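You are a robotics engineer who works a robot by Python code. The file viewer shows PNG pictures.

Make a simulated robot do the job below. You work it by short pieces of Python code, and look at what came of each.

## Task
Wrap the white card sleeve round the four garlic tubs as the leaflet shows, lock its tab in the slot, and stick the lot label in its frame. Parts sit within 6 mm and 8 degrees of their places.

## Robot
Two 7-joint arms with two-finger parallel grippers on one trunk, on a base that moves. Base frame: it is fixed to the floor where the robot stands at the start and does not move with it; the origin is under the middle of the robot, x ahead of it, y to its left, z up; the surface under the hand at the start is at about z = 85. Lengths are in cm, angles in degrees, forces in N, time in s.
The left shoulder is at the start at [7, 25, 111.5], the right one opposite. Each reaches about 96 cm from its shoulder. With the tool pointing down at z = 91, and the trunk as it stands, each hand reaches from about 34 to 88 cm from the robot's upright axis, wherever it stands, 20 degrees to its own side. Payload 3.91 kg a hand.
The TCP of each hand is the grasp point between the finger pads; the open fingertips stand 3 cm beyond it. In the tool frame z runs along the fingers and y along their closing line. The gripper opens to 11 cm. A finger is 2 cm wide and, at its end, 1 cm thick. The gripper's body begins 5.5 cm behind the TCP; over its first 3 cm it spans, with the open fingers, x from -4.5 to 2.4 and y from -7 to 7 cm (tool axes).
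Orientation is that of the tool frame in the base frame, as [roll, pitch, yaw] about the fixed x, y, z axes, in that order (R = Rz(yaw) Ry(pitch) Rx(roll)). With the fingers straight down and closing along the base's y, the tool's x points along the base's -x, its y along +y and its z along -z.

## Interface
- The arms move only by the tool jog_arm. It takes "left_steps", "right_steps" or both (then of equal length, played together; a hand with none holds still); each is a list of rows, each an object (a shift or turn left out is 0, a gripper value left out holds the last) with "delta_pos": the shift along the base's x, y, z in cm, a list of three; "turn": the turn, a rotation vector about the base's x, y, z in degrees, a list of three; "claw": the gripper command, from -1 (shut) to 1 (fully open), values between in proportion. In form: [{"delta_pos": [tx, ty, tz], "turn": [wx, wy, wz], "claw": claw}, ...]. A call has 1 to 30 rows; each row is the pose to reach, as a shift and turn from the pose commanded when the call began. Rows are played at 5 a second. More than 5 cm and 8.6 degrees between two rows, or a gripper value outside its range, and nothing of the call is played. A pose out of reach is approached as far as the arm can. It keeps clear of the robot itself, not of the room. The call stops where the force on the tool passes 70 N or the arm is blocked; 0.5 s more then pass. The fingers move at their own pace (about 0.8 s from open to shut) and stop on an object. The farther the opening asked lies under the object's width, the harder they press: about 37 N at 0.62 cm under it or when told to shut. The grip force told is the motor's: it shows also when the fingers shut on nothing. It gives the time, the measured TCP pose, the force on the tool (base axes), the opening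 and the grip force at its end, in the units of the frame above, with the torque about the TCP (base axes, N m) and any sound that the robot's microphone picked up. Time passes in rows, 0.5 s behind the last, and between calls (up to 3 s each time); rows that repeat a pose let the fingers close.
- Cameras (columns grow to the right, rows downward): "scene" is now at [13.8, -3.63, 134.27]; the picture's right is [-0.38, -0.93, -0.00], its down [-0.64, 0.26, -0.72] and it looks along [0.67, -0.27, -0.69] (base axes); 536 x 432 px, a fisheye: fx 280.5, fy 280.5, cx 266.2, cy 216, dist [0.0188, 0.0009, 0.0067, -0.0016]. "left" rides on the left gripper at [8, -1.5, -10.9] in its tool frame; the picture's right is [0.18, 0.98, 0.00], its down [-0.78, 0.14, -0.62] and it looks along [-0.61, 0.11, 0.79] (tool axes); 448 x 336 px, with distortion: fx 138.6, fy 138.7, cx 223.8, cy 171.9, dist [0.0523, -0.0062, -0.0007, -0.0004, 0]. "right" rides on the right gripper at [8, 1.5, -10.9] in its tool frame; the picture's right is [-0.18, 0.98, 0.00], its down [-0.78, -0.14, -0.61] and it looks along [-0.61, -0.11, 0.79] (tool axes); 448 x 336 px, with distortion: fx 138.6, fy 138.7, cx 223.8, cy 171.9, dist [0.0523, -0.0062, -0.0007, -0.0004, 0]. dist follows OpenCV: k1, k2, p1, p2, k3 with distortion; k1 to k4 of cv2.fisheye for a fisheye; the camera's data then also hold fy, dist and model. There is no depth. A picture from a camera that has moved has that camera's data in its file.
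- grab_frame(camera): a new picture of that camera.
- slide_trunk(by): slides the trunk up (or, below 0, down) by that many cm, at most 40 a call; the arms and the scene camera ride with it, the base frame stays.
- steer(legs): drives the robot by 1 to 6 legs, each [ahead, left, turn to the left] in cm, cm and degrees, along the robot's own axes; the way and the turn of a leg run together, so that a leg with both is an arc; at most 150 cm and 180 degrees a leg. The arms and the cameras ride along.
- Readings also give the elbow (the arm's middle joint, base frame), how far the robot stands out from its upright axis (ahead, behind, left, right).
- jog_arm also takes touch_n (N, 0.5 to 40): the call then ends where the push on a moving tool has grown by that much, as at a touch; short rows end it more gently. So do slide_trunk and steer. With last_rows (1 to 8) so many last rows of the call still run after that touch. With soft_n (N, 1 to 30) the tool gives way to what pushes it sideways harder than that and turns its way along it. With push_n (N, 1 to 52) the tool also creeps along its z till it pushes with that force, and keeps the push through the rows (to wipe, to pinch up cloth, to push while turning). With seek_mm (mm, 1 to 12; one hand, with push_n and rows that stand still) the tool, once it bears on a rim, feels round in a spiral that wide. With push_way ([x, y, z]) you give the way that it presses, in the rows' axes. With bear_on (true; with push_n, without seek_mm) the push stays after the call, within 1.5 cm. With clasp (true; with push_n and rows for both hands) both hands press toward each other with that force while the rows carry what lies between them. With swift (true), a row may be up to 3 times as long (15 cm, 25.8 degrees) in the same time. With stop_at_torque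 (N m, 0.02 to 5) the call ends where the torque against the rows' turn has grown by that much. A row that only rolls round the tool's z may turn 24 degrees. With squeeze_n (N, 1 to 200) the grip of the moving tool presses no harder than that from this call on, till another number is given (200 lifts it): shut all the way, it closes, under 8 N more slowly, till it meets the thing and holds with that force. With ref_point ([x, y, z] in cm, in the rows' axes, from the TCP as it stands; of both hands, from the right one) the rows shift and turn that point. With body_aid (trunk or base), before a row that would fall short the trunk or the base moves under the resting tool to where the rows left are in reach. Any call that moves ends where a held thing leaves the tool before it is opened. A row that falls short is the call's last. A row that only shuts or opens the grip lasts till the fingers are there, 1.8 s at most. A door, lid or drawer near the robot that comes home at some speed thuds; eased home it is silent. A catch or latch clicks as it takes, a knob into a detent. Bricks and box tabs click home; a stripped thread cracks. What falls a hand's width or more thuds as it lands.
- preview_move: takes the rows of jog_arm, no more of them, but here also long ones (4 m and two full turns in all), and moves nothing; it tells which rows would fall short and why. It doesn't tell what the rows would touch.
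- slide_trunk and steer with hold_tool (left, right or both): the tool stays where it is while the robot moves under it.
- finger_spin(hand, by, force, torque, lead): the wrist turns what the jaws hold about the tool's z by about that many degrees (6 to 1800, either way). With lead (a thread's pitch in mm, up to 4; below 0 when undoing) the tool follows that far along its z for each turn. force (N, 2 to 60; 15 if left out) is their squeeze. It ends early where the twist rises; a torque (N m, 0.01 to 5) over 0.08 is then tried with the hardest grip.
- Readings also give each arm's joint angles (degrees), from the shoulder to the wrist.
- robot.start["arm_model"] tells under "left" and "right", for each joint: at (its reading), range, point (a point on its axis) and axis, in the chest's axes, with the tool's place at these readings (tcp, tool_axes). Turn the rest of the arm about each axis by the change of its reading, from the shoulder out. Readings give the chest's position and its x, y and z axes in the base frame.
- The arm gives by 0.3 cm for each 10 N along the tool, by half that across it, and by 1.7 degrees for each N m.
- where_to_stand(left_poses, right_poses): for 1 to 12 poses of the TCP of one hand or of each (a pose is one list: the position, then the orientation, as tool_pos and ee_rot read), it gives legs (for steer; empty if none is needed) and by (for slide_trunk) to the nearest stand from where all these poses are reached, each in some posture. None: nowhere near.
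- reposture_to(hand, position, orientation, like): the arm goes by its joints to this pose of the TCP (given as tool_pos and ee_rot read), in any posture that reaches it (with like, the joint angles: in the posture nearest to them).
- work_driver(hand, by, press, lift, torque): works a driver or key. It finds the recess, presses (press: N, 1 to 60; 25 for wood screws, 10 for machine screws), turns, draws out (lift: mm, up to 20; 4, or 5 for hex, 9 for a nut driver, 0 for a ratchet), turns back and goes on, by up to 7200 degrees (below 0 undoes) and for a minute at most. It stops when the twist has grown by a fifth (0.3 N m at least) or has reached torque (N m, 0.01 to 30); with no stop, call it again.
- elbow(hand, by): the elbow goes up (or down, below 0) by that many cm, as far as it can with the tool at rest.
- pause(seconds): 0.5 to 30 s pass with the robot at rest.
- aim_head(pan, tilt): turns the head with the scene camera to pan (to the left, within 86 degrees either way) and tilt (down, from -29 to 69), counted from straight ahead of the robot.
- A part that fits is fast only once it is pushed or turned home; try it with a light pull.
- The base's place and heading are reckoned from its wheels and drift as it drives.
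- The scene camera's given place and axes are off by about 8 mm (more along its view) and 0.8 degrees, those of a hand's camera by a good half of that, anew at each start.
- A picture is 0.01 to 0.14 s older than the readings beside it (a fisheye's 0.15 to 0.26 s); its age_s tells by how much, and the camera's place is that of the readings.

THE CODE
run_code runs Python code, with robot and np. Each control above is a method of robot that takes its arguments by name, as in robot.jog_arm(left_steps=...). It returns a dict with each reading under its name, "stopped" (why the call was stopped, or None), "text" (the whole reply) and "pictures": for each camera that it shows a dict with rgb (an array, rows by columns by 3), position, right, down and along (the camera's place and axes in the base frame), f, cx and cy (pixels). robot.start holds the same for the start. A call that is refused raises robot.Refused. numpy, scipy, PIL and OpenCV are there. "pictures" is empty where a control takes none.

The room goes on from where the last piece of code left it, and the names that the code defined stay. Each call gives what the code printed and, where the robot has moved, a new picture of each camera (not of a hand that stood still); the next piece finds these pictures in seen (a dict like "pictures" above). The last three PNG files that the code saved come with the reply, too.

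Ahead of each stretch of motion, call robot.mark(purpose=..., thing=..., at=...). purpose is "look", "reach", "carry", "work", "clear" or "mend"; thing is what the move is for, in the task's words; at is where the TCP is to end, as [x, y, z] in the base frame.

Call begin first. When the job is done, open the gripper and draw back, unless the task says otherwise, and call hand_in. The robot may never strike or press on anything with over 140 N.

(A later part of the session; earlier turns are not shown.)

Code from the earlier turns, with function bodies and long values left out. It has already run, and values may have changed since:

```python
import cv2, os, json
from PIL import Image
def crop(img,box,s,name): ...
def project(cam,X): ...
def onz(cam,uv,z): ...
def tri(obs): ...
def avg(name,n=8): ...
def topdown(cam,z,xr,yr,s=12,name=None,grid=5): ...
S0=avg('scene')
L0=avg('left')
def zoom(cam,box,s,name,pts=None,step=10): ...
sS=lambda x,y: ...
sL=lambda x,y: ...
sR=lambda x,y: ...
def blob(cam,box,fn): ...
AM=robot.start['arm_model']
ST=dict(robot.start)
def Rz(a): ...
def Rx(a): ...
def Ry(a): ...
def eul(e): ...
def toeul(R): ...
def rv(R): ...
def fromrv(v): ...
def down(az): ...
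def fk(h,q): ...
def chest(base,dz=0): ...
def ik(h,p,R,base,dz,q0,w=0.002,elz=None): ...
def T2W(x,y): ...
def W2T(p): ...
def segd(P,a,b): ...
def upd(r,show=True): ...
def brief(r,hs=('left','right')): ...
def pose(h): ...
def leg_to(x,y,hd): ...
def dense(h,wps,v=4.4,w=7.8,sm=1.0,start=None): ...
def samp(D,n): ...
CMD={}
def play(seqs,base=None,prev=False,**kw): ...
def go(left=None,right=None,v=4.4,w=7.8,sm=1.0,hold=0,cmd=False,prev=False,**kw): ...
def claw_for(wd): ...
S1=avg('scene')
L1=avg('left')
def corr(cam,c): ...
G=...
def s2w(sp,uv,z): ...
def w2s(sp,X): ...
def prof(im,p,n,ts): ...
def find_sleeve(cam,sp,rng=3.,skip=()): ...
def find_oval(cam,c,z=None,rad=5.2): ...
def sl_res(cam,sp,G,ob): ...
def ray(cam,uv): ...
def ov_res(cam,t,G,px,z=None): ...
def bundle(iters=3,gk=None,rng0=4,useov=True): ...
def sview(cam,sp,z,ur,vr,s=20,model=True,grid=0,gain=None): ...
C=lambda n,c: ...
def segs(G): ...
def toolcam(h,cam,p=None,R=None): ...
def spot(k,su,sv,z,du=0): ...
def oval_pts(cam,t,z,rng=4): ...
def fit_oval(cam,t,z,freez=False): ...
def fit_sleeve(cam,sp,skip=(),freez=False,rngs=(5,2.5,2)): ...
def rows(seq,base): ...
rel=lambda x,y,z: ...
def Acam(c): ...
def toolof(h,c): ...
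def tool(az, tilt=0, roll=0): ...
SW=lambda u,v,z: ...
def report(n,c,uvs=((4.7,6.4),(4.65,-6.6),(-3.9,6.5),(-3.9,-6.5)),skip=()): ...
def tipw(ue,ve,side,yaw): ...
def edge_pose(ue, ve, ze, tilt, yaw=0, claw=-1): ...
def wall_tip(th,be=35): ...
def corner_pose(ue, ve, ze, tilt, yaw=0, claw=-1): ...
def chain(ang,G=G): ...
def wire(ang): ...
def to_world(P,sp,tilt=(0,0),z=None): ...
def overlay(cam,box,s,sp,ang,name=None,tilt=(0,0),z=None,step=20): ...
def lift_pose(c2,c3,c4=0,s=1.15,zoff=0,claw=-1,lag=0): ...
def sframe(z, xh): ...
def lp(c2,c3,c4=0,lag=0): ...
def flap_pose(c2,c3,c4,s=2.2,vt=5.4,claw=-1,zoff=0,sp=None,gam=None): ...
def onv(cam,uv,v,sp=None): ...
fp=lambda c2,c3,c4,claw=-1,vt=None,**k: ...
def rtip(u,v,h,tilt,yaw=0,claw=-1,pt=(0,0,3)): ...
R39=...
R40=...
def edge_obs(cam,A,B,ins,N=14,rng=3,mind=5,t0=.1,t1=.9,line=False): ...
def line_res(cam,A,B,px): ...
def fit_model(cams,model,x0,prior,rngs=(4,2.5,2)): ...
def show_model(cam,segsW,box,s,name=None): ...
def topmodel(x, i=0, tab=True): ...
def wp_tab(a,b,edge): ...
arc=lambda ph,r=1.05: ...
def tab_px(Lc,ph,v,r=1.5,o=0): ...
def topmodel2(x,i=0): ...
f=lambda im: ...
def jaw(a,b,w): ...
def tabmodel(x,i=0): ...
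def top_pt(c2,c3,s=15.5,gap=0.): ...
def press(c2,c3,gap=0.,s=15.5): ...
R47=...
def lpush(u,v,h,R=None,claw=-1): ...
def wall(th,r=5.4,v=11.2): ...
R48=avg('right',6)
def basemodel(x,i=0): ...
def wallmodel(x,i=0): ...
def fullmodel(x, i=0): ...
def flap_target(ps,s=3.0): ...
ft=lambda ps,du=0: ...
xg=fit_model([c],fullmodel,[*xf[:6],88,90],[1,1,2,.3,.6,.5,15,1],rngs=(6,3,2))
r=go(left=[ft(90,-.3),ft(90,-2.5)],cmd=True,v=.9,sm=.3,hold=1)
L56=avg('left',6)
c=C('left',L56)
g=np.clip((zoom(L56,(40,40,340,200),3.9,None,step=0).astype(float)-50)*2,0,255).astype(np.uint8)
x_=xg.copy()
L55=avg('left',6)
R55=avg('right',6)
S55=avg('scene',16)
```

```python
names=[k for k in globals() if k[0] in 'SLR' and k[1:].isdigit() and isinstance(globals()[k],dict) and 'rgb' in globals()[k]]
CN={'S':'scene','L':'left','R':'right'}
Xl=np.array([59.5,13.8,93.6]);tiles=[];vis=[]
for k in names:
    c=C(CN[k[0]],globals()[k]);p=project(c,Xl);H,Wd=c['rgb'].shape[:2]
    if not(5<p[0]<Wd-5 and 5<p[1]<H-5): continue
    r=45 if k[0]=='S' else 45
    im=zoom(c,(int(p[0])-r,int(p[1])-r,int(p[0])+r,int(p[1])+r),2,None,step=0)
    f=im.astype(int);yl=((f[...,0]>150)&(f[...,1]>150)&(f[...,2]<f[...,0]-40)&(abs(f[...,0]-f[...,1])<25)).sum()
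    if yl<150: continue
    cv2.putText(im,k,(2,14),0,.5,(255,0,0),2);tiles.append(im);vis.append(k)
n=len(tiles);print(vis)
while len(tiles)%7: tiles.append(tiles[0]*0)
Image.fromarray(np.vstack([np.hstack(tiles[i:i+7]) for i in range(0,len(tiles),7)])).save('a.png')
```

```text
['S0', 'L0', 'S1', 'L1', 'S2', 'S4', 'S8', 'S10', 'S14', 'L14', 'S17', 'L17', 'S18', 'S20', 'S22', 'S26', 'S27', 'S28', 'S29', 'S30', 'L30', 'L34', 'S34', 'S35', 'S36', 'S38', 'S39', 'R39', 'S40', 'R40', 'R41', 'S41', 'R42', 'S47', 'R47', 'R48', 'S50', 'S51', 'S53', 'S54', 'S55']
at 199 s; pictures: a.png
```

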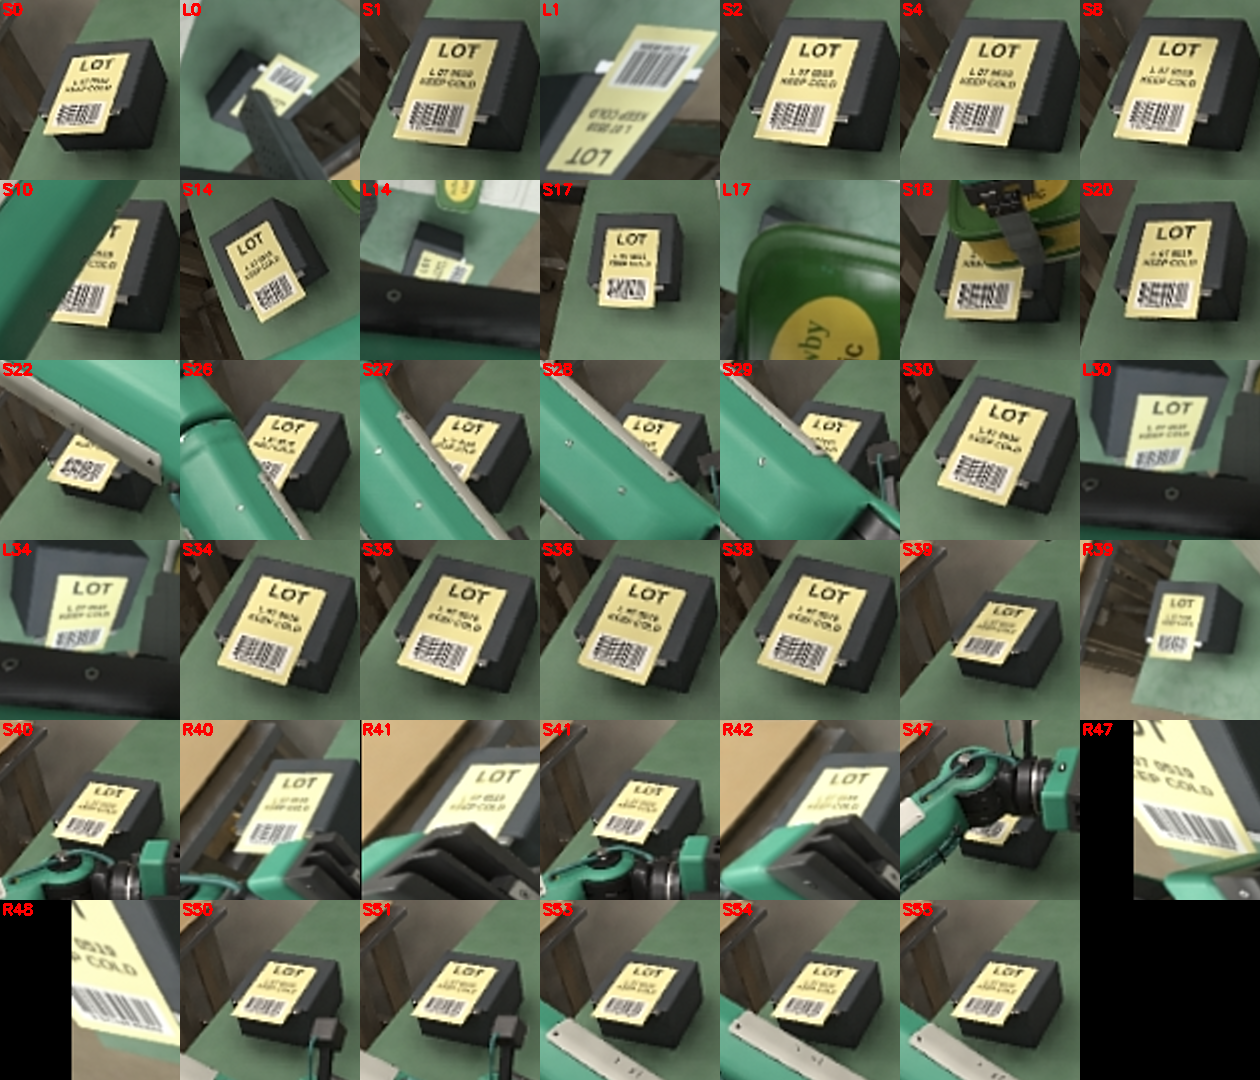

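```python
def labmodel(x,i=0):
    # near-edge middle x,y,z, yaw, pitch(up toward far), L, W, roll
    Rm=Rz(x[3])@Ry(-x[4])@Rx(x[7]);P=lambda a,b:x[:3]+Rm@np.array([a,b,0.]);L_,w=x[5],x[6]/2;m=P(L_/2,0)
    return [(P(0,w),P(0,-w),m,dict(mind=8)),(P(L_,w),P(L_,-w),m,dict(mind=8)),(P(0,w),P(L_,w),m,dict(mind=8)),(P(0,-w),P(L_,-w),m,dict(mind=8))]
cs=[C('scene',S55),C('right',R39),C('right',R40),C('right',R47),C('right',R48)]
x0=np.array([54.8,15.3,93.5,-20,0,10.7,7.4,0])
Image.fromarray(np.hstack([show_model(c,labmodel(x0),(int(project(c,Xl)[0])-40,int(project(c,Xl)[1])-50,int(project(c,Xl)[0])+40,int(project(c,Xl)[1])+50),3.5) for c in cs])).save('a.png')
cs0=[C('scene',S1),C('left',L1),C('left',L0),C('scene',S0)]
Image.fromarray(np.hstack([show_model(c,labmodel(x0),(int(project(c,Xl)[0])-50,int(project(c,Xl)[1])-50,int(project(c,Xl)[0])+50,int(project(c,Xl)[1])+50),3.5) for c in cs0])).save('b.png')
```

```text
at 199 s; pictures: a.png, b.png
```

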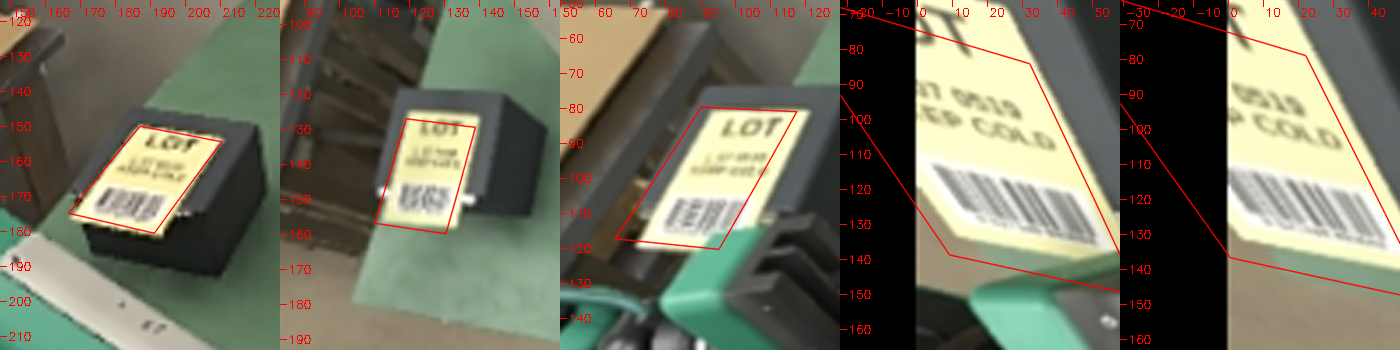

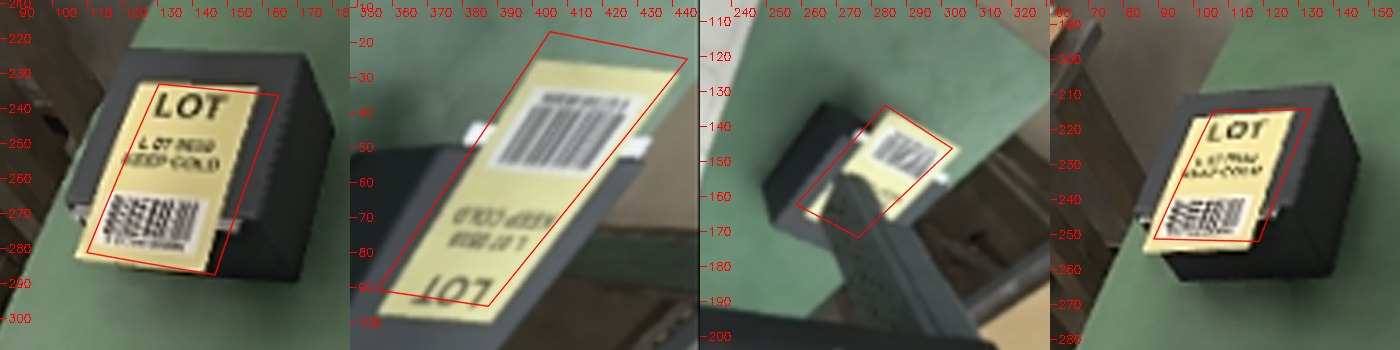

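```python
x0=np.array([54.8,15.0,93.2,-18,6,10.7,7.4,0])
xa=fit_model(cs,labmodel,x0,[5,5,5,20,20,3,3,3],rngs=(8,6,4,2.5,2));print(xa.round(2))
Image.fromarray(np.hstack([show_model(c,labmodel(xa),(int(project(c,Xl)[0])-40,int(project(c,Xl)[1])-50,int(project(c,Xl)[0])+40,int(project(c,Xl)[1])+50),3.5) for c in cs])).save('a.png')
xb=fit_model(cs0,labmodel,x0+[.3,.9,0,0,0,0,0,0],[5,5,5,20,20,3,3,3],rngs=(6,4,2.5,2));print(xb.round(2))
Image.fromarray(np.hstack([show_model(c,labmodel(xb),(int(project(c,Xl)[0])-50,int(project(c,Xl)[1])-50,int(project(c,Xl)[0])+50,int(project(c,Xl)[1])+50),3.5) for c in cs0])).save('b.png')
```

```text
n [[14, 14, 14, 14], [14, 14, 13, 13], [10, 14, 14, 13], [11, 3, 1, 12], [14, 1, 0, 13]] med 0.12
[ 55.47  15.46  92.41 -16.98   0.15  11.54   7.67  -0.23]
n [[14, 14, 14, 14], [14, 14, 13, 13], [14, 2, 9, 10], [14, 14, 14, 14]] med 0.15
[ 55.62  16.65  92.13 -16.66   0.43  11.49   7.69  -0.04]
at 199 s; pictures: a.png, b.png
```

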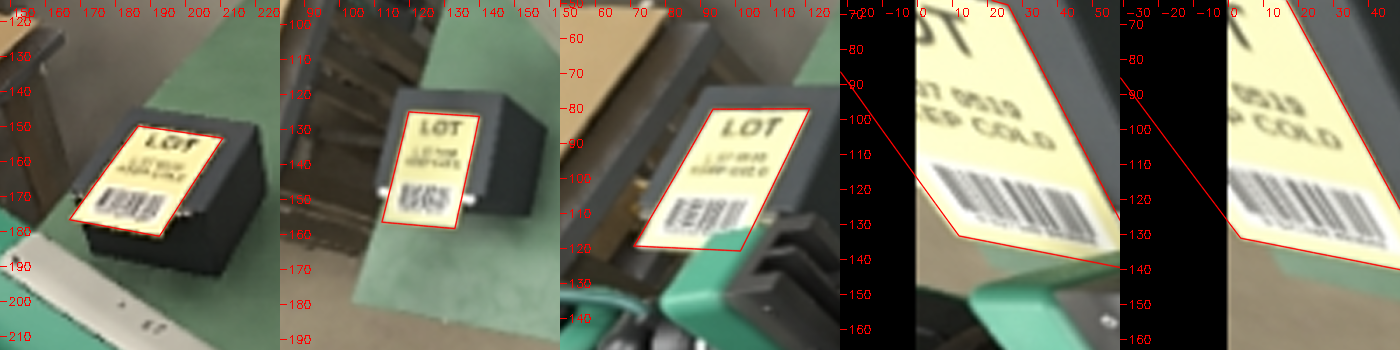

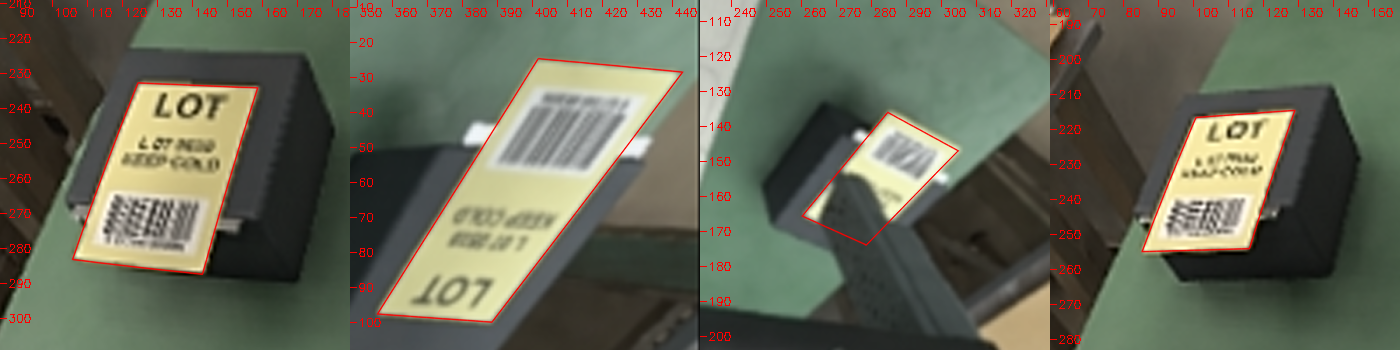

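```python
def lview(cam,x,z,ar,br,s=30):
    A,B=np.meshgrid(np.arange(ar[1],ar[0],-1/s),np.arange(br[1],br[0],-1/s),indexing='ij')
    P=np.stack([A,B,A*0],-1)@Rz(x[3]).T+[x[0],x[1],z]
    uv=project(cam,P).astype(np.float32);im=cv2.remap(cam['rgb'],uv[...,0],uv[...,1],cv2.INTER_CUBIC)
    for a in np.arange(np.ceil(ar[0]),ar[1]):
        cv2.putText(im,'%g'%a,(1,int((ar[1]-a)*s)+3),0,.36,(255,0,255),1)
        for b in np.arange(np.ceil(br[0]),br[1]): cv2.drawMarker(im,(int(round((br[1]-b)*s)),int(round((ar[1]-a)*s))),(255,0,255),0,3,1)
    for b in np.arange(np.ceil(br[0]),br[1]): cv2.putText(im,'%g'%b,(int((br[1]-b)*s)-6,10),0,.36,(255,0,255),1)
    return im
Image.fromarray(np.hstack([lview(cs0[0],xb,xb[2],(-3,16),(-7,7)),lview(cs0[1],xb,xb[2],(-3,16),(-7,7)),lview(cs[1],xa,xa[2],(-3,16),(-7,7))])).save('a.png')
sp=(55.5,-14.3,-4.2)
Image.fromarray(np.hstack([sview(C('right',R55),sp,92.15,(-11,11),(-15,2),s=26,model=False,grid=1),sview(C('left',L55),sp,92.0,(-11,11),(-15,2),s=26,model=False,grid=1),sview(C('scene',S55),sp,92.0,(-11,11),(-15,2),s=26,model=False,grid=1)])).save('b.png')
```

```text
at 199 s; pictures: a.png, b.png
```

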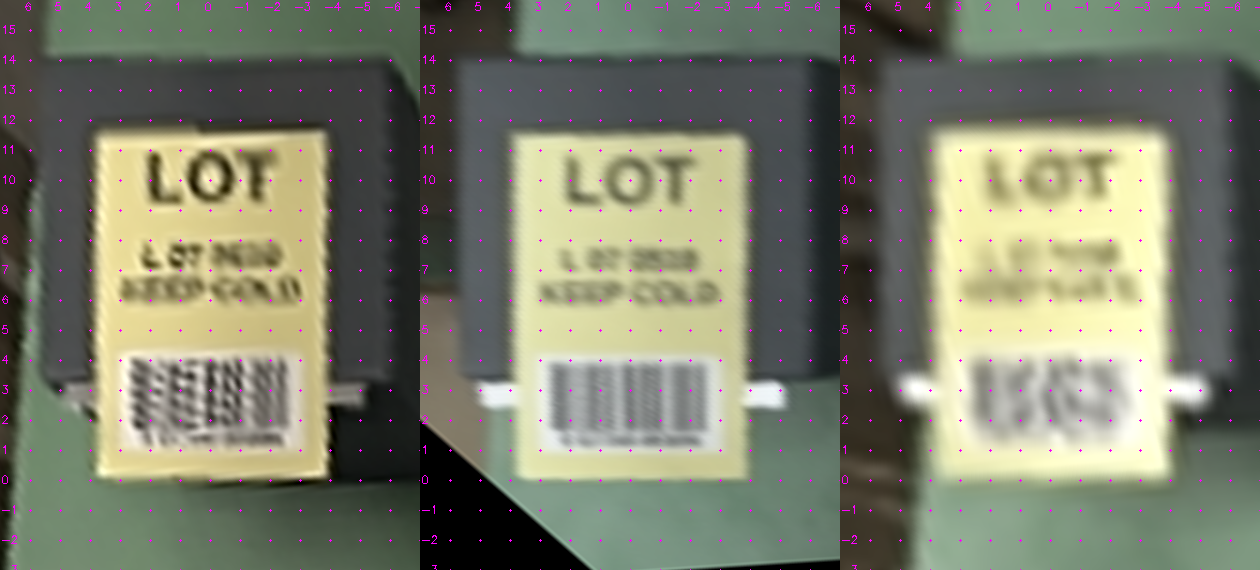

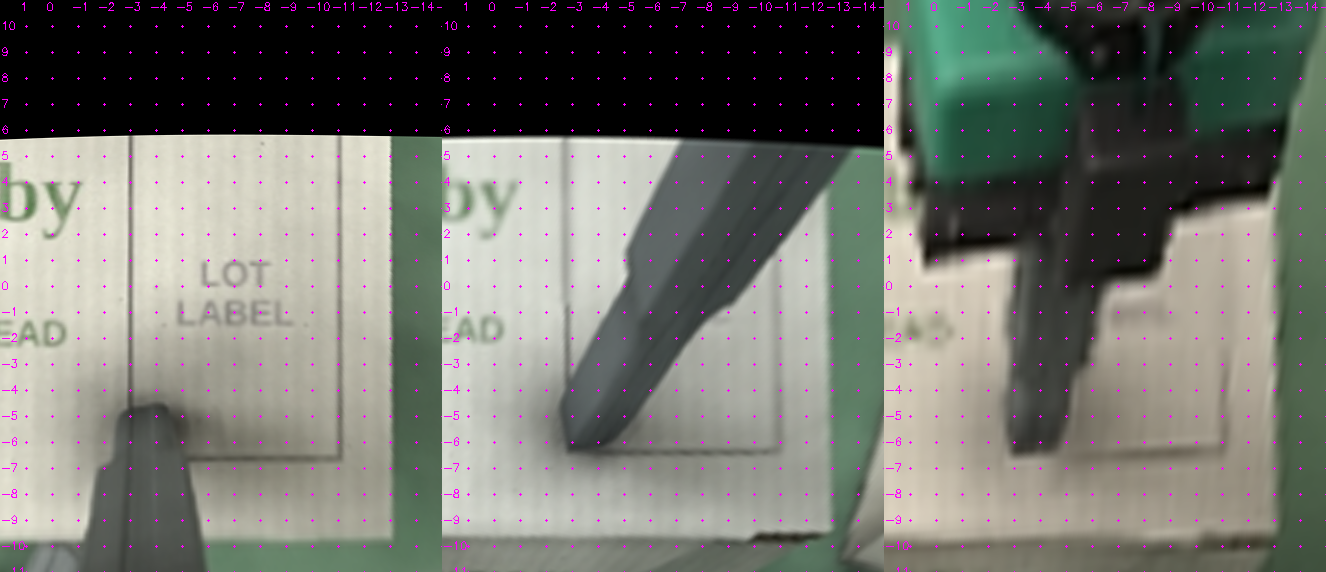

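```python
print(np.array(AM['left']['range']),ST['robot x, y, heading'],ST['trunk travel'] if 'trunk travel' in ST else None,[k for k in ST if 'trunk' in k or 'chest' in k])
def ltool(yaw,pitch,skew=0,ydown=True):
    # label frame (yaw, far end down by pitch); tool z along the label, turned by skew in its plane
    Rl=Rz(yaw)@Ry(pitch);z=Rl@Rz(skew)@[1,0,0];y=Rl@[0,0,-1 if ydown else 1];return np.stack([np.cross(y,z),y,z],1)
base=ST['robot x, y, heading'];q0=np.array(ST['left_joint angles'],float);dz=7
print(ik('left',*pose('left'),base,dz,q0)[:2])
for yd in (True,False):
  for sk in (0,-15,-30):
    Rg=ltool(-17,5,sk,yd);pg=xa[:3]+Rz(-17)@[1.6,0,0]-3*Rg[:,2]
    Rp=ltool(-4.2,10,sk,yd);pp=s2w(sp,[-4.7,-7],93.5)-3*Rp[:,2]
    qs=q0.copy();qs[6]+=90 if yd else -90
    best=[]
    for d7 in(90,-90):
        qs=q0.copy();qs[6]+=d7;q,e,pts=ik('left',pp,Rp,base,dz,qs);best.append((np.abs(q-qs).sum()+e*1000,q,e,pts))
    _,qp,ep,ptp=min(best,key=lambda b:b[0])
    qg,eg,ptg=ik('left',pg,Rg,base,dz,qp)
    print(yd,sk,'grasp',qg.round(0),round(eg,2),ptg[[3,5]].round(0).tolist(),'\n     place',qp.round(0),round(ep,2),ptp[[3,5]].round(0).tolist())
```

```text
[[ -66.  170.]
 [ -23.  147.]
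 [-147.  147.]
 [   2.  144.]
 [-164.  164.]
 [-115.  115.]
 [-172.  172.]] [-10.09, -4.68, -3.6] None ['trunk travel left (down, up)', 'chest position', 'chest axes']
(array([  89.09,   18.73, -122.64,  123.35,    5.93,  -68.59,  -71.32]), np.float64(2.3625837132015043e-05))
True 0 grasp [  97.   48. -142.  115.  -37.  -65. -133.] 0.0 [[28.0, 47.0, 120.0], [36.0, 21.0, 94.0]] 
     place [  82.   -3. -116.   98.    3.  -99. -154.] 0.0 [[38.0, 13.0, 112.0], [29.0, -19.0, 97.0]]
True -15 grasp [  99.   53. -144.  111.  -59.  -49. -119.] 0.0 [[26.0, 49.0, 121.0], [38.0, 27.0, 94.0]] 
     place [  84.    5. -117.  104.   -6.  -85. -153.] 0.0 [[38.0, 19.0, 113.0], [30.0, -14.0, 97.0]]
True -30 grasp [ 101.   53. -146.  103.  -88.  -43.  -92.] 0.0 [[25.0, 49.0, 121.0], [42.0, 31.0, 94.0]] 
     place [  84.   12. -119.  107.  -17.  -67. -150.] 0.0 [[38.0, 24.0, 114.0], [32.0, -9.0, 97.0]]
False 0 grasp [  97.   48. -142.  115.  -37.  -65.   47.] 0.0 [[28.0, 47.0, 120.0], [36.0, 21.0, 94.0]] 
     place [  82.   -3. -116.   98.    3.  -99.   26.] 0.0 [[38.0, 13.0, 112.0], [29.0, -19.0, 97.0]]
False -15 grasp [  99.   53. -144.  111.  -59.  -49.   61.] 0.0 [[26.0, 49.0, 121.0], [38.0, 27.0, 94.0]] 
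     place [  84.    5. -117.  104.   -6.  -85.   27.] 0.0 [[38.0, 19.0, 113.0], [30.0, -14.0, 97.0]]
False -30 grasp [ 101.   53. -146.  103.  -88.  -43.   88.] 0.0 [[25.0, 49.0, 121.0], [42.0, 31.0, 94.0]] 
     place [  84.   12. -119.  107.  -17.  -67.   30.] 0.0 [[38.0, 24.0, 114.0], [32.0, -9.0, 97.0]]
at 199 s; pictures: none, as the robot has not moved
```

```python
c=C('left',L55);pt,Rt=toolof('left',L55)
def toolray(uv): return Rt.T@(c['position']-pt),Rt.T@ray(c,np.array(uv)/2.5-.3)
for nm,uv in [('rail fl',(333,448)),('rail fr',(783,506)),('rail bl',(280,516)),('rail br',(827,576)),('green l',(155,690)),('green r',(916,745))]:
    o,d=toolray(uv);print(nm,[(o+d*(x-o[0])/d[0]).round(1).tolist() for x in (2.4,1.5)])
```

```text
rail fl [[2.4, -5.4, -5.7], [1.5, -6.0, -4.8]]
rail fr [[2.4, 5.3, -5.6], [1.5, 6.4, -4.7]]
rail bl [[2.4, -5.3, -7.5], [1.5, -5.9, -6.9]]
rail br [[2.4, 5.3, -7.4], [1.5, 6.3, -6.8]]
green l [[2.4, -5.2, -9.9], [1.5, -5.7, -9.7]]
green r [[2.4, 4.9, -10.0], [1.5, 5.9, -9.8]]
at 199 s; pictures: none, as the robot has not moved
```

```python
p,R=CMD['right'];print(p,toeul(R))
pr=s2w(sp,[-2.5,-5.2],99.0)
robot.mark(purpose='clear',thing='card sleeve',at=[float(v) for v in pr])
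r=go(right=[(p+[0,0,1.5],R,-1),(pr,down(-4.2),-1)],cmd=True,v=1.2,w=5)
S57=avg('scene',6);L57=avg('left',6);R57=avg('right',6)
Image.fromarray(L57['rgb']).resize((1120,840),Image.BICUBIC).save('l.png')
Image.fromarray(R57['rgb']).resize((1120,840),Image.BICUBIC).save('r.png')
```

```text
[ 49.72 -17.52  95.22] [-179.96   -0.25    6.68]
t=200.7 stop=None
 right p=[ 52.78 -19.22  99.18] e=[-179.7    0.1   -3.8] F=[-1.2 -0.4  0.5] M=[-0.01 -0.02  0.01] open=0.04 grip=28.4 q=[ 111.6   21.8 -122.4   88.6  -67.6   67.8   56.6] elb=[ 30.02 -45.46 131.43] ["right joints allow a turn about the tool's z of: [130.0, -230.0]"]
at 201 s; pictures: scene, right, l.png, r.png
```

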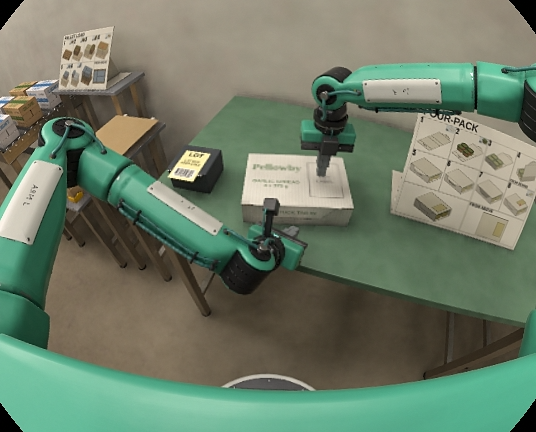

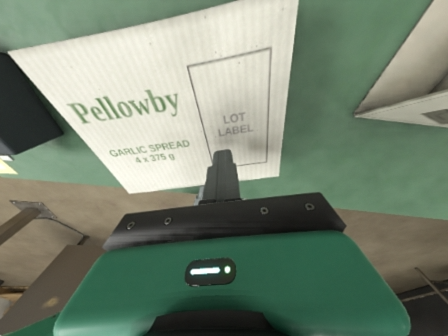

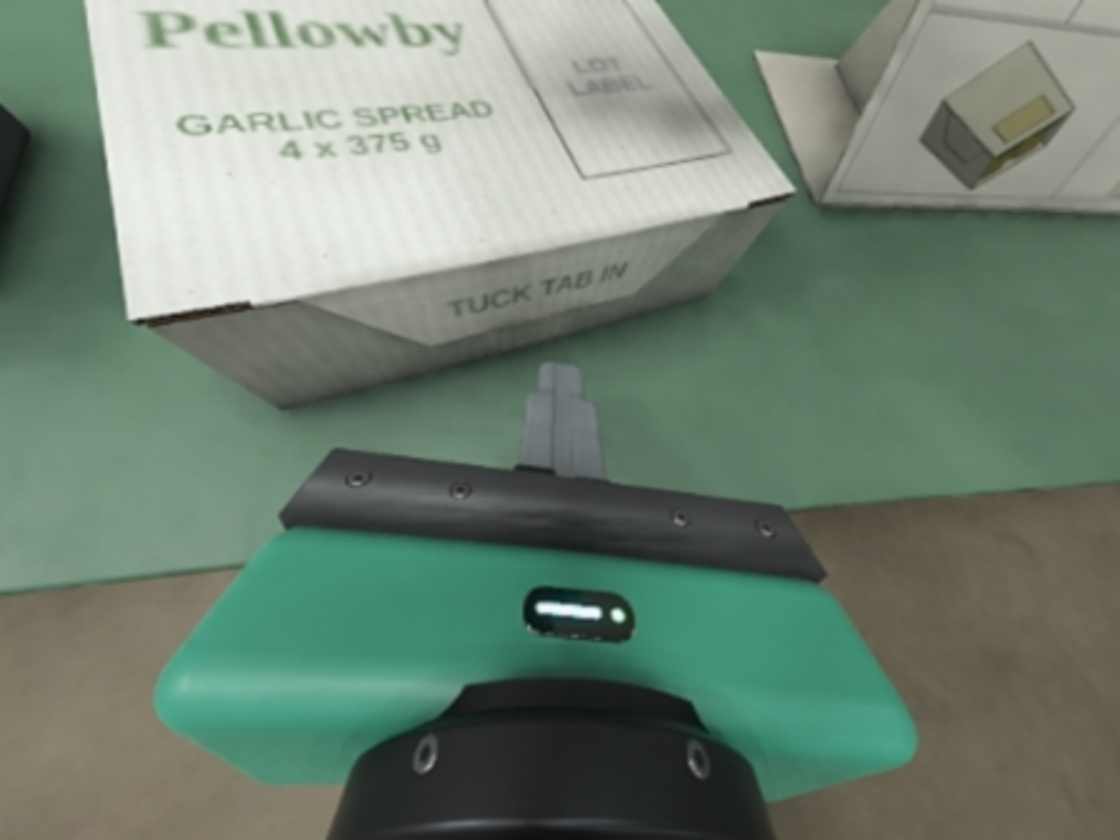

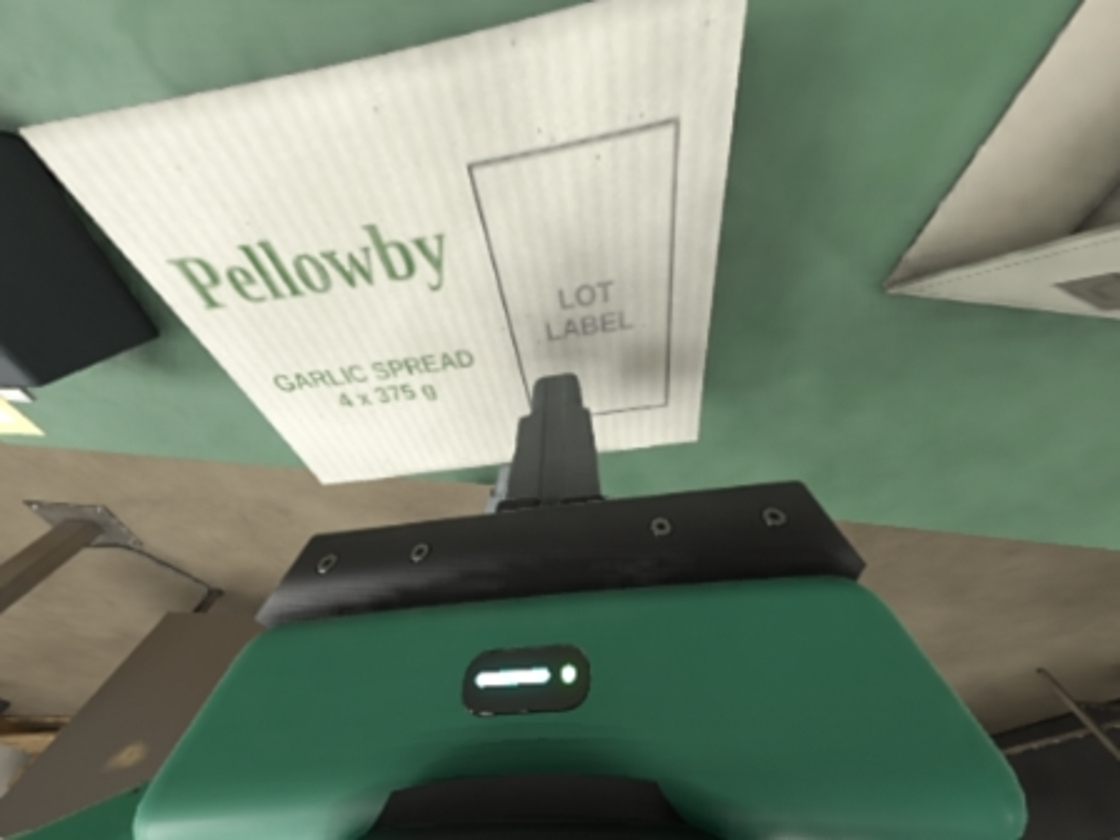

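```python
def frmodel(x,i=0):
    # frame centre x,y,z, yaw, pitch, L, W, then top panel: front u, back u, right v (left = +26.04)
    Rm=Rz(x[3])@Ry(-x[4]);P=lambda a,b:x[:3]+Rm@np.array([a,b,0.]);l,w=x[5]/2,x[6]/2;m=P(0,0);k=dict(line=True,mind=1.5)
    f,b,rr=x[7:10];ll=rr+G['W']
    return [(P(-l,w),P(-l,-w),m,k),(P(l,w),P(l,-w),m,k),(P(-l,w),P(l,w),m,k),(P(-l,-w),P(l,-w),m,k),
            (P(b,ll),P(b,rr),m,{}),(P(f,ll),P(b,ll),m,{}),(P(f,rr),P(b,rr),m,{})]+([(P(f,ll),P(f,rr),m,{})] if i<1 else [])
x0=np.array([*s2w(sp,[-.3,-7.05],92.15),-4.2,0,12.3,8.1,-9.45,9.4,-6.0])
cR=[C('right',R57)]
xf=fit_model(cR,frmodel,x0,[5,5,5,20,20,3,3,3,3,3],rngs=(5,3,2));print('R only',xf.round(2))
xf2=fit_model([C('left',L57)],lambda x,i:frmodel(x,1),xf,[5,5,5,20,20,.01,.01,.01,.01,.01],rngs=(5,3,2));print('L only',xf2.round(2))
xf3=fit_model([C('scene',S57)],lambda x,i:frmodel(x,1),xf,[5,5,.01,20,.01,.01,.01,.01,.01,.01],rngs=(3,2));print('S only',xf3.round(2))
Image.fromarray(show_model(cR[0],frmodel(xf),(0,0,320,210),4)).save('a.png')
Rg=ltool(-17,2);pg=xa[:3]+Rz(-17)@[1.8,0,0]-3*Rg[:,2];pg[2]=92.25;ppre=pg-4.0*Rg[:,2]
p,R=CMD['left'];from scipy.spatial.transform import Rotation as Rot
dv=rv(Rg@R.T);print(dv,np.linalg.norm(dv),pg,ppre)
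wpL=[(np.array([39.0,-6,94.0]),fromrv(dv*.25)@R,-.8),(np.array([45,10,94.5]),fromrv(dv*.8)@R,claw_for(2.8)),(ppre,Rg,claw_for(2.8))]
go(left=wpL,cmd=True,prev=True)
```

```text
n [[9, 14, 14, 14, 12, 14, 14, 11]] med 0.03
R only [ 54.58 -21.22  92.12  -4.29  -0.51  12.61   8.06  -9.44   9.49  -6.02]
n [[14, 0, 14, 14, 0, 11, 10]] med 0.05
L only [ 54.88 -21.12  91.95  -4.18  -0.7   12.61   8.07  -9.44   9.49  -6.02]
n [[14, 6, 14, 14, 12, 14, 14]] med 0.2
S only [ 54.63 -21.24  92.12  -4.06  -0.51  12.61   8.08  -9.44   9.48  -6.02]
[ 68.16 -57.58 -13.97] 90.31779095637226 [54.32 15.81 92.25] [50.5  16.98 92.39]
preview 14 every row is in reach
at 201 s; pictures: scene, a.png
```

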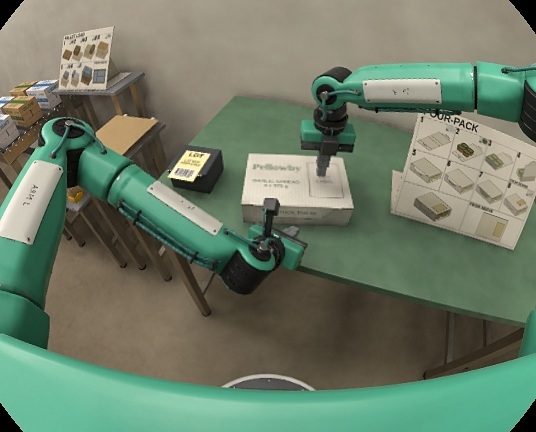

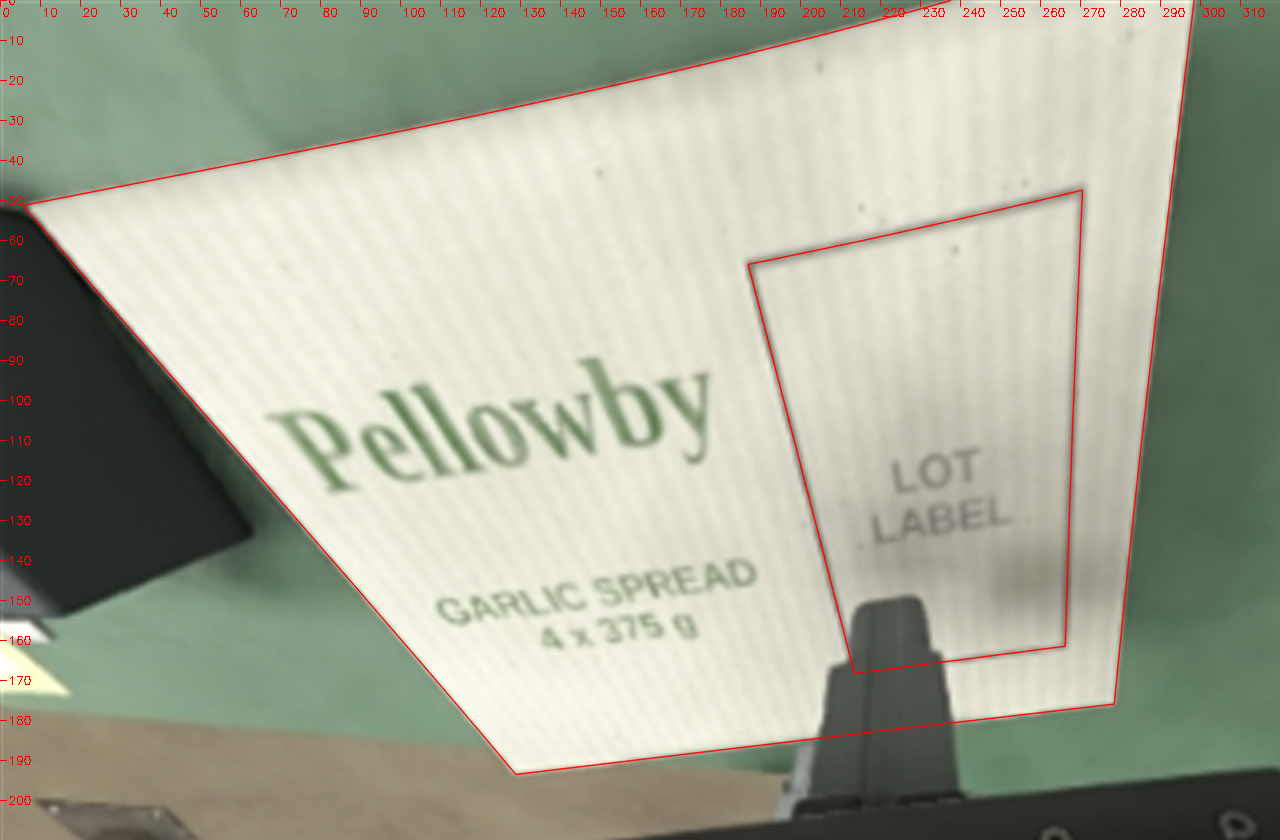

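```python
robot.mark(purpose='reach',thing='lot label',at=[float(v) for v in pg])
r=go(left=wpL,cmd=True,v=4.0,w=7.5)
S58=avg('scene',8);L58=avg('left',8);R58=avg('right',6)
c=C('left',L58)
Image.fromarray(show_model(c,labmodel(xa),(120,80,330,240),5)).save('l.png')
Image.fromarray(zoom(S58,(130,130,250,230),8,None)).save('s.png')
```

```text
t=204.7 stop=None
 left p=[50.64 16.86 92.72] e=[ -91.7   -0.2 -107.1] F=[ 0.9  0.2 -0.3] M=[-0.01 -0.01  0.  ] open=2.73 grip=0.1 q=[  83.4   57.9 -126.8  120.4  -45.1  -63.6 -143. ] elb=[ 22.93  51.07 114.57] ["left joints allow a turn about the tool's z of: [40.0, -360.0]"]
at 205 s; pictures: scene, left, l.png, s.png
```

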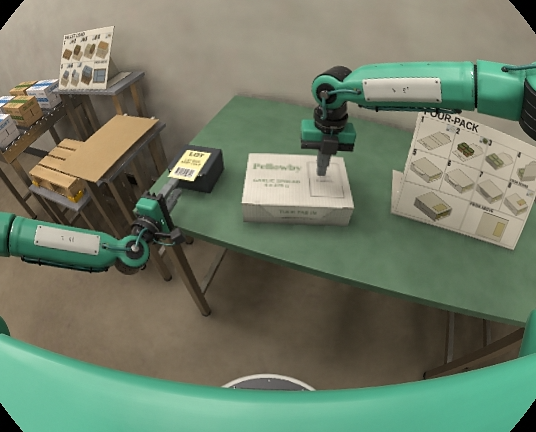

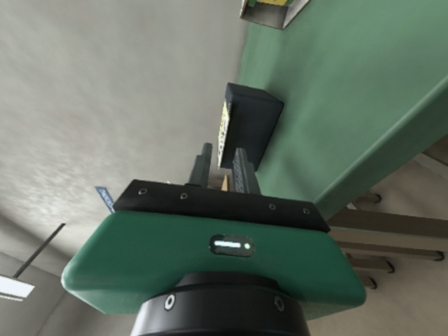

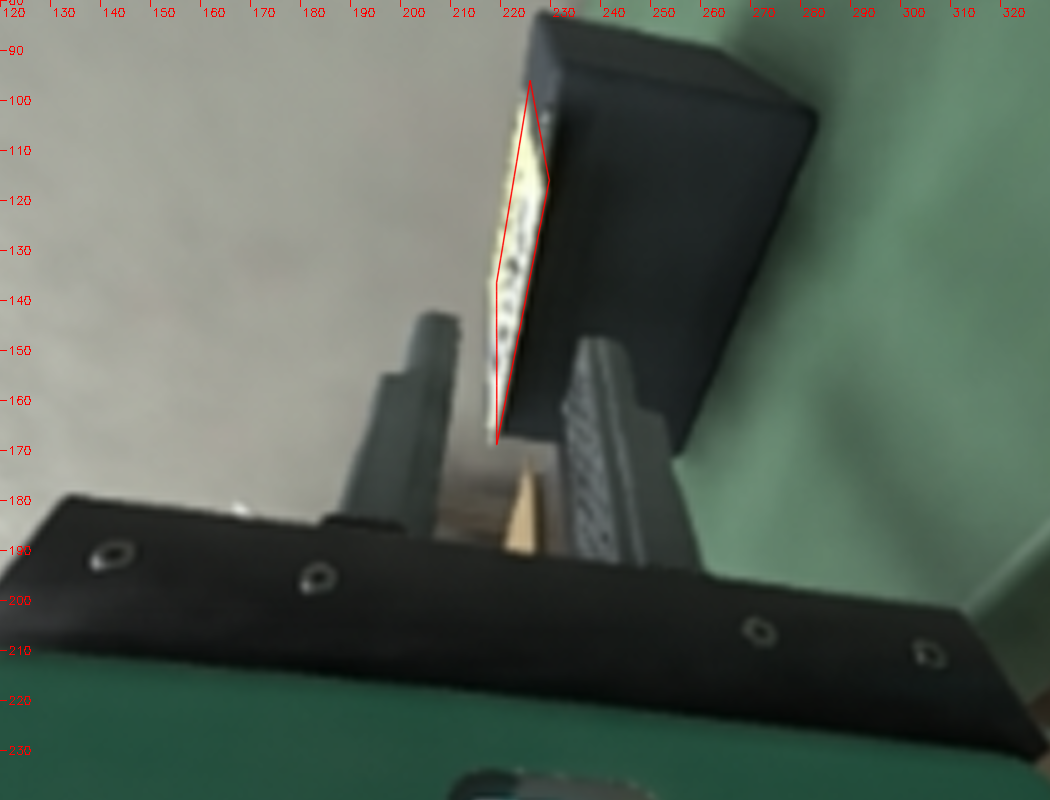

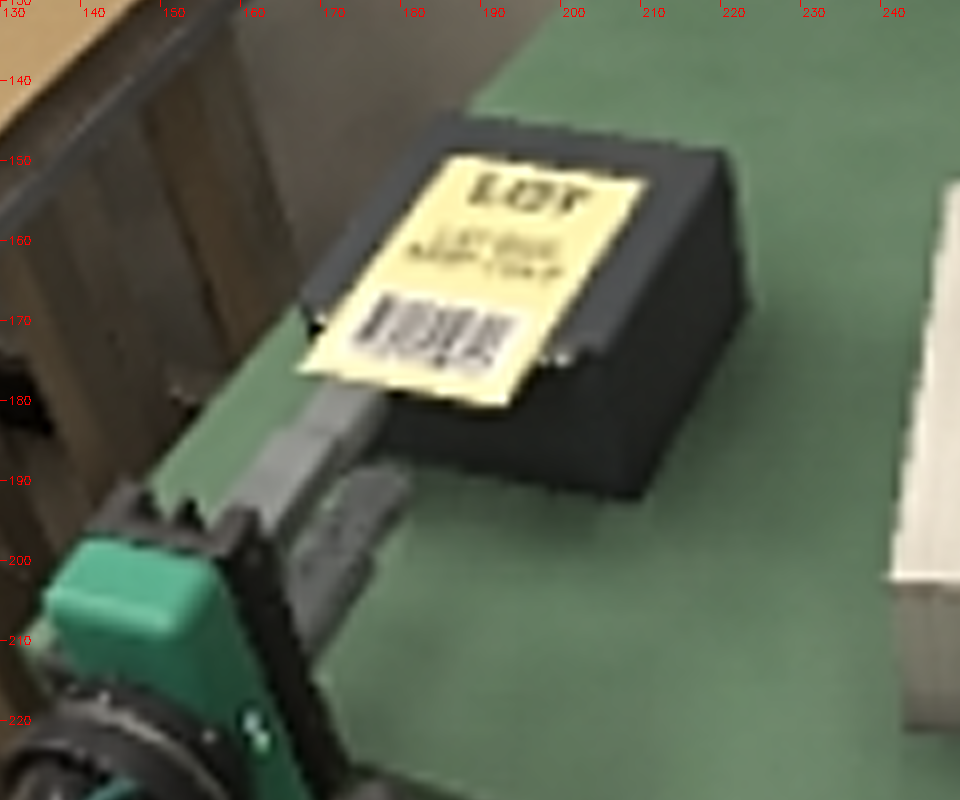

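```python
pt,Rt=toolof('left',L58);print(pt,toeul(Rt),CMD['left'][0],toeul(CMD['left'][1]))
c=C('left',L58)
xl=fit_model([c],lambda x,i:[(A,B,I,dict(mind=4)) for A,B,I,k in labmodel(x)],xa,[.3,.3,2,.3,.5,.02,.02,.3],rngs=(3,2,1.5));print(xl.round(2))
print('near mid in tool',(Rt.T@(xl[:3]-pt)).round(2))
Image.fromarray(show_model(c,labmodel(xl),(195,80,255,180),10)).save('l.png')
Image.fromarray(zoom(c,(195,80,255,180),10,None)).save('a.png')
```

```text
[50.5  16.75 92.64] [ -91.59   -0.06 -107.1 ] [50.5  16.98 92.39] [ -92.    0. -107.]
n [[14, 14, 13, 14]] med 0.15
[ 54.88  15.8   92.55 -17.12   0.71  11.54   7.67  -0.13]
near mid in tool [-0.38 -0.03  4.47]
at 205 s; pictures: l.png, a.png
```

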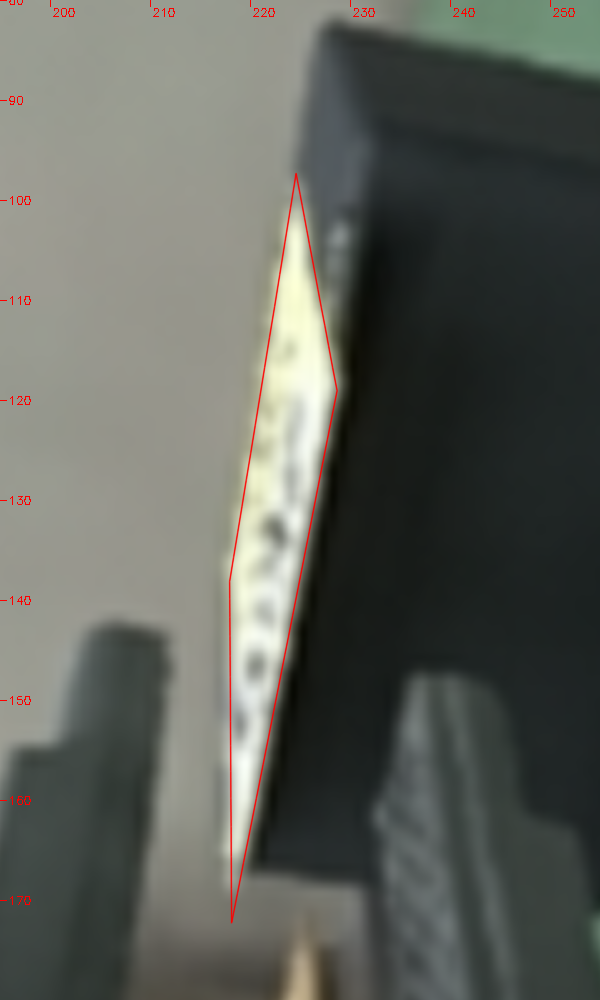

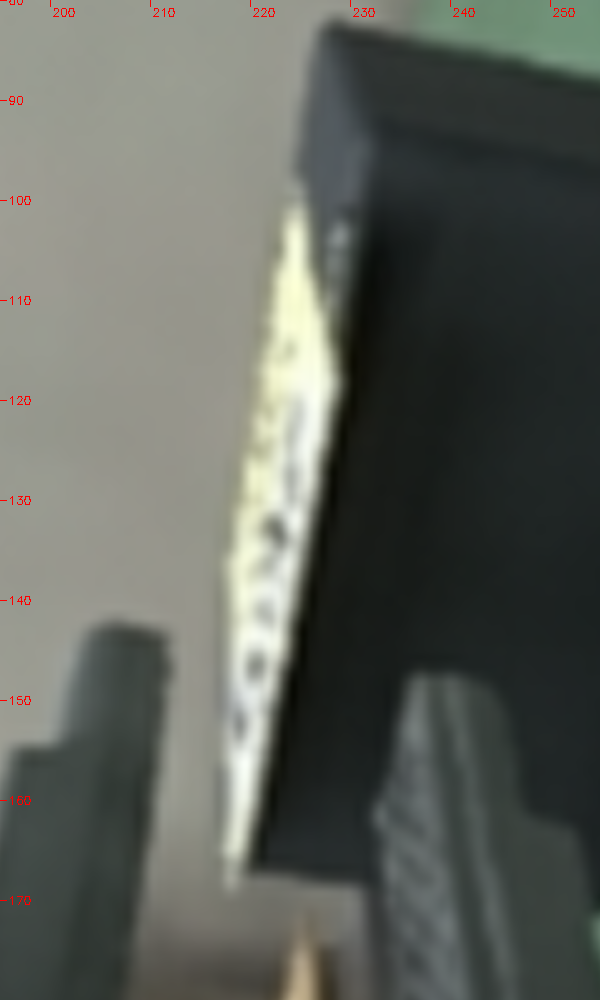

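```python
Rg=ltool(-17,1);pg=ppre+Rz(-17)@[3.8,.15,0];pg[2]=92.25
robot.mark(purpose='reach',thing='lot label',at=[float(v) for v in pg])
r=go(left=[(pg,Rg,claw_for(1.8))],cmd=True,v=1.0,touch_n=4)
S59=avg('scene',8);L59=avg('left',8)
c=C('left',L59);pt,Rt=toolof('left',L59);print(pt,toeul(Rt))
Image.fromarray(zoom(c,(180,60,270,200),7,None)).save('l.png')
Image.fromarray(zoom(S59,(140,135,230,215),10,None)).save('s.png')
```

```text
t=206.9 stop=None
 left p=[54.24 15.84 92.47] e=[ -90.9   -0.4 -107.2] F=[ 0.   0.5 -0.4] M=[ 0.01 -0.01  0.02] open=1.79 grip=0.0 q=[  83.1   54.4 -124.5  114.6  -43.8  -61.5 -141.1] elb=[ 25.11  50.14 114.12] ["left joints allow a turn about the tool's z of: [40.0, -360.0]"]
[54.24 15.76 92.42] [ -90.93   -0.27 -107.01]
at 207 s; pictures: scene, left, l.png, s.png
```

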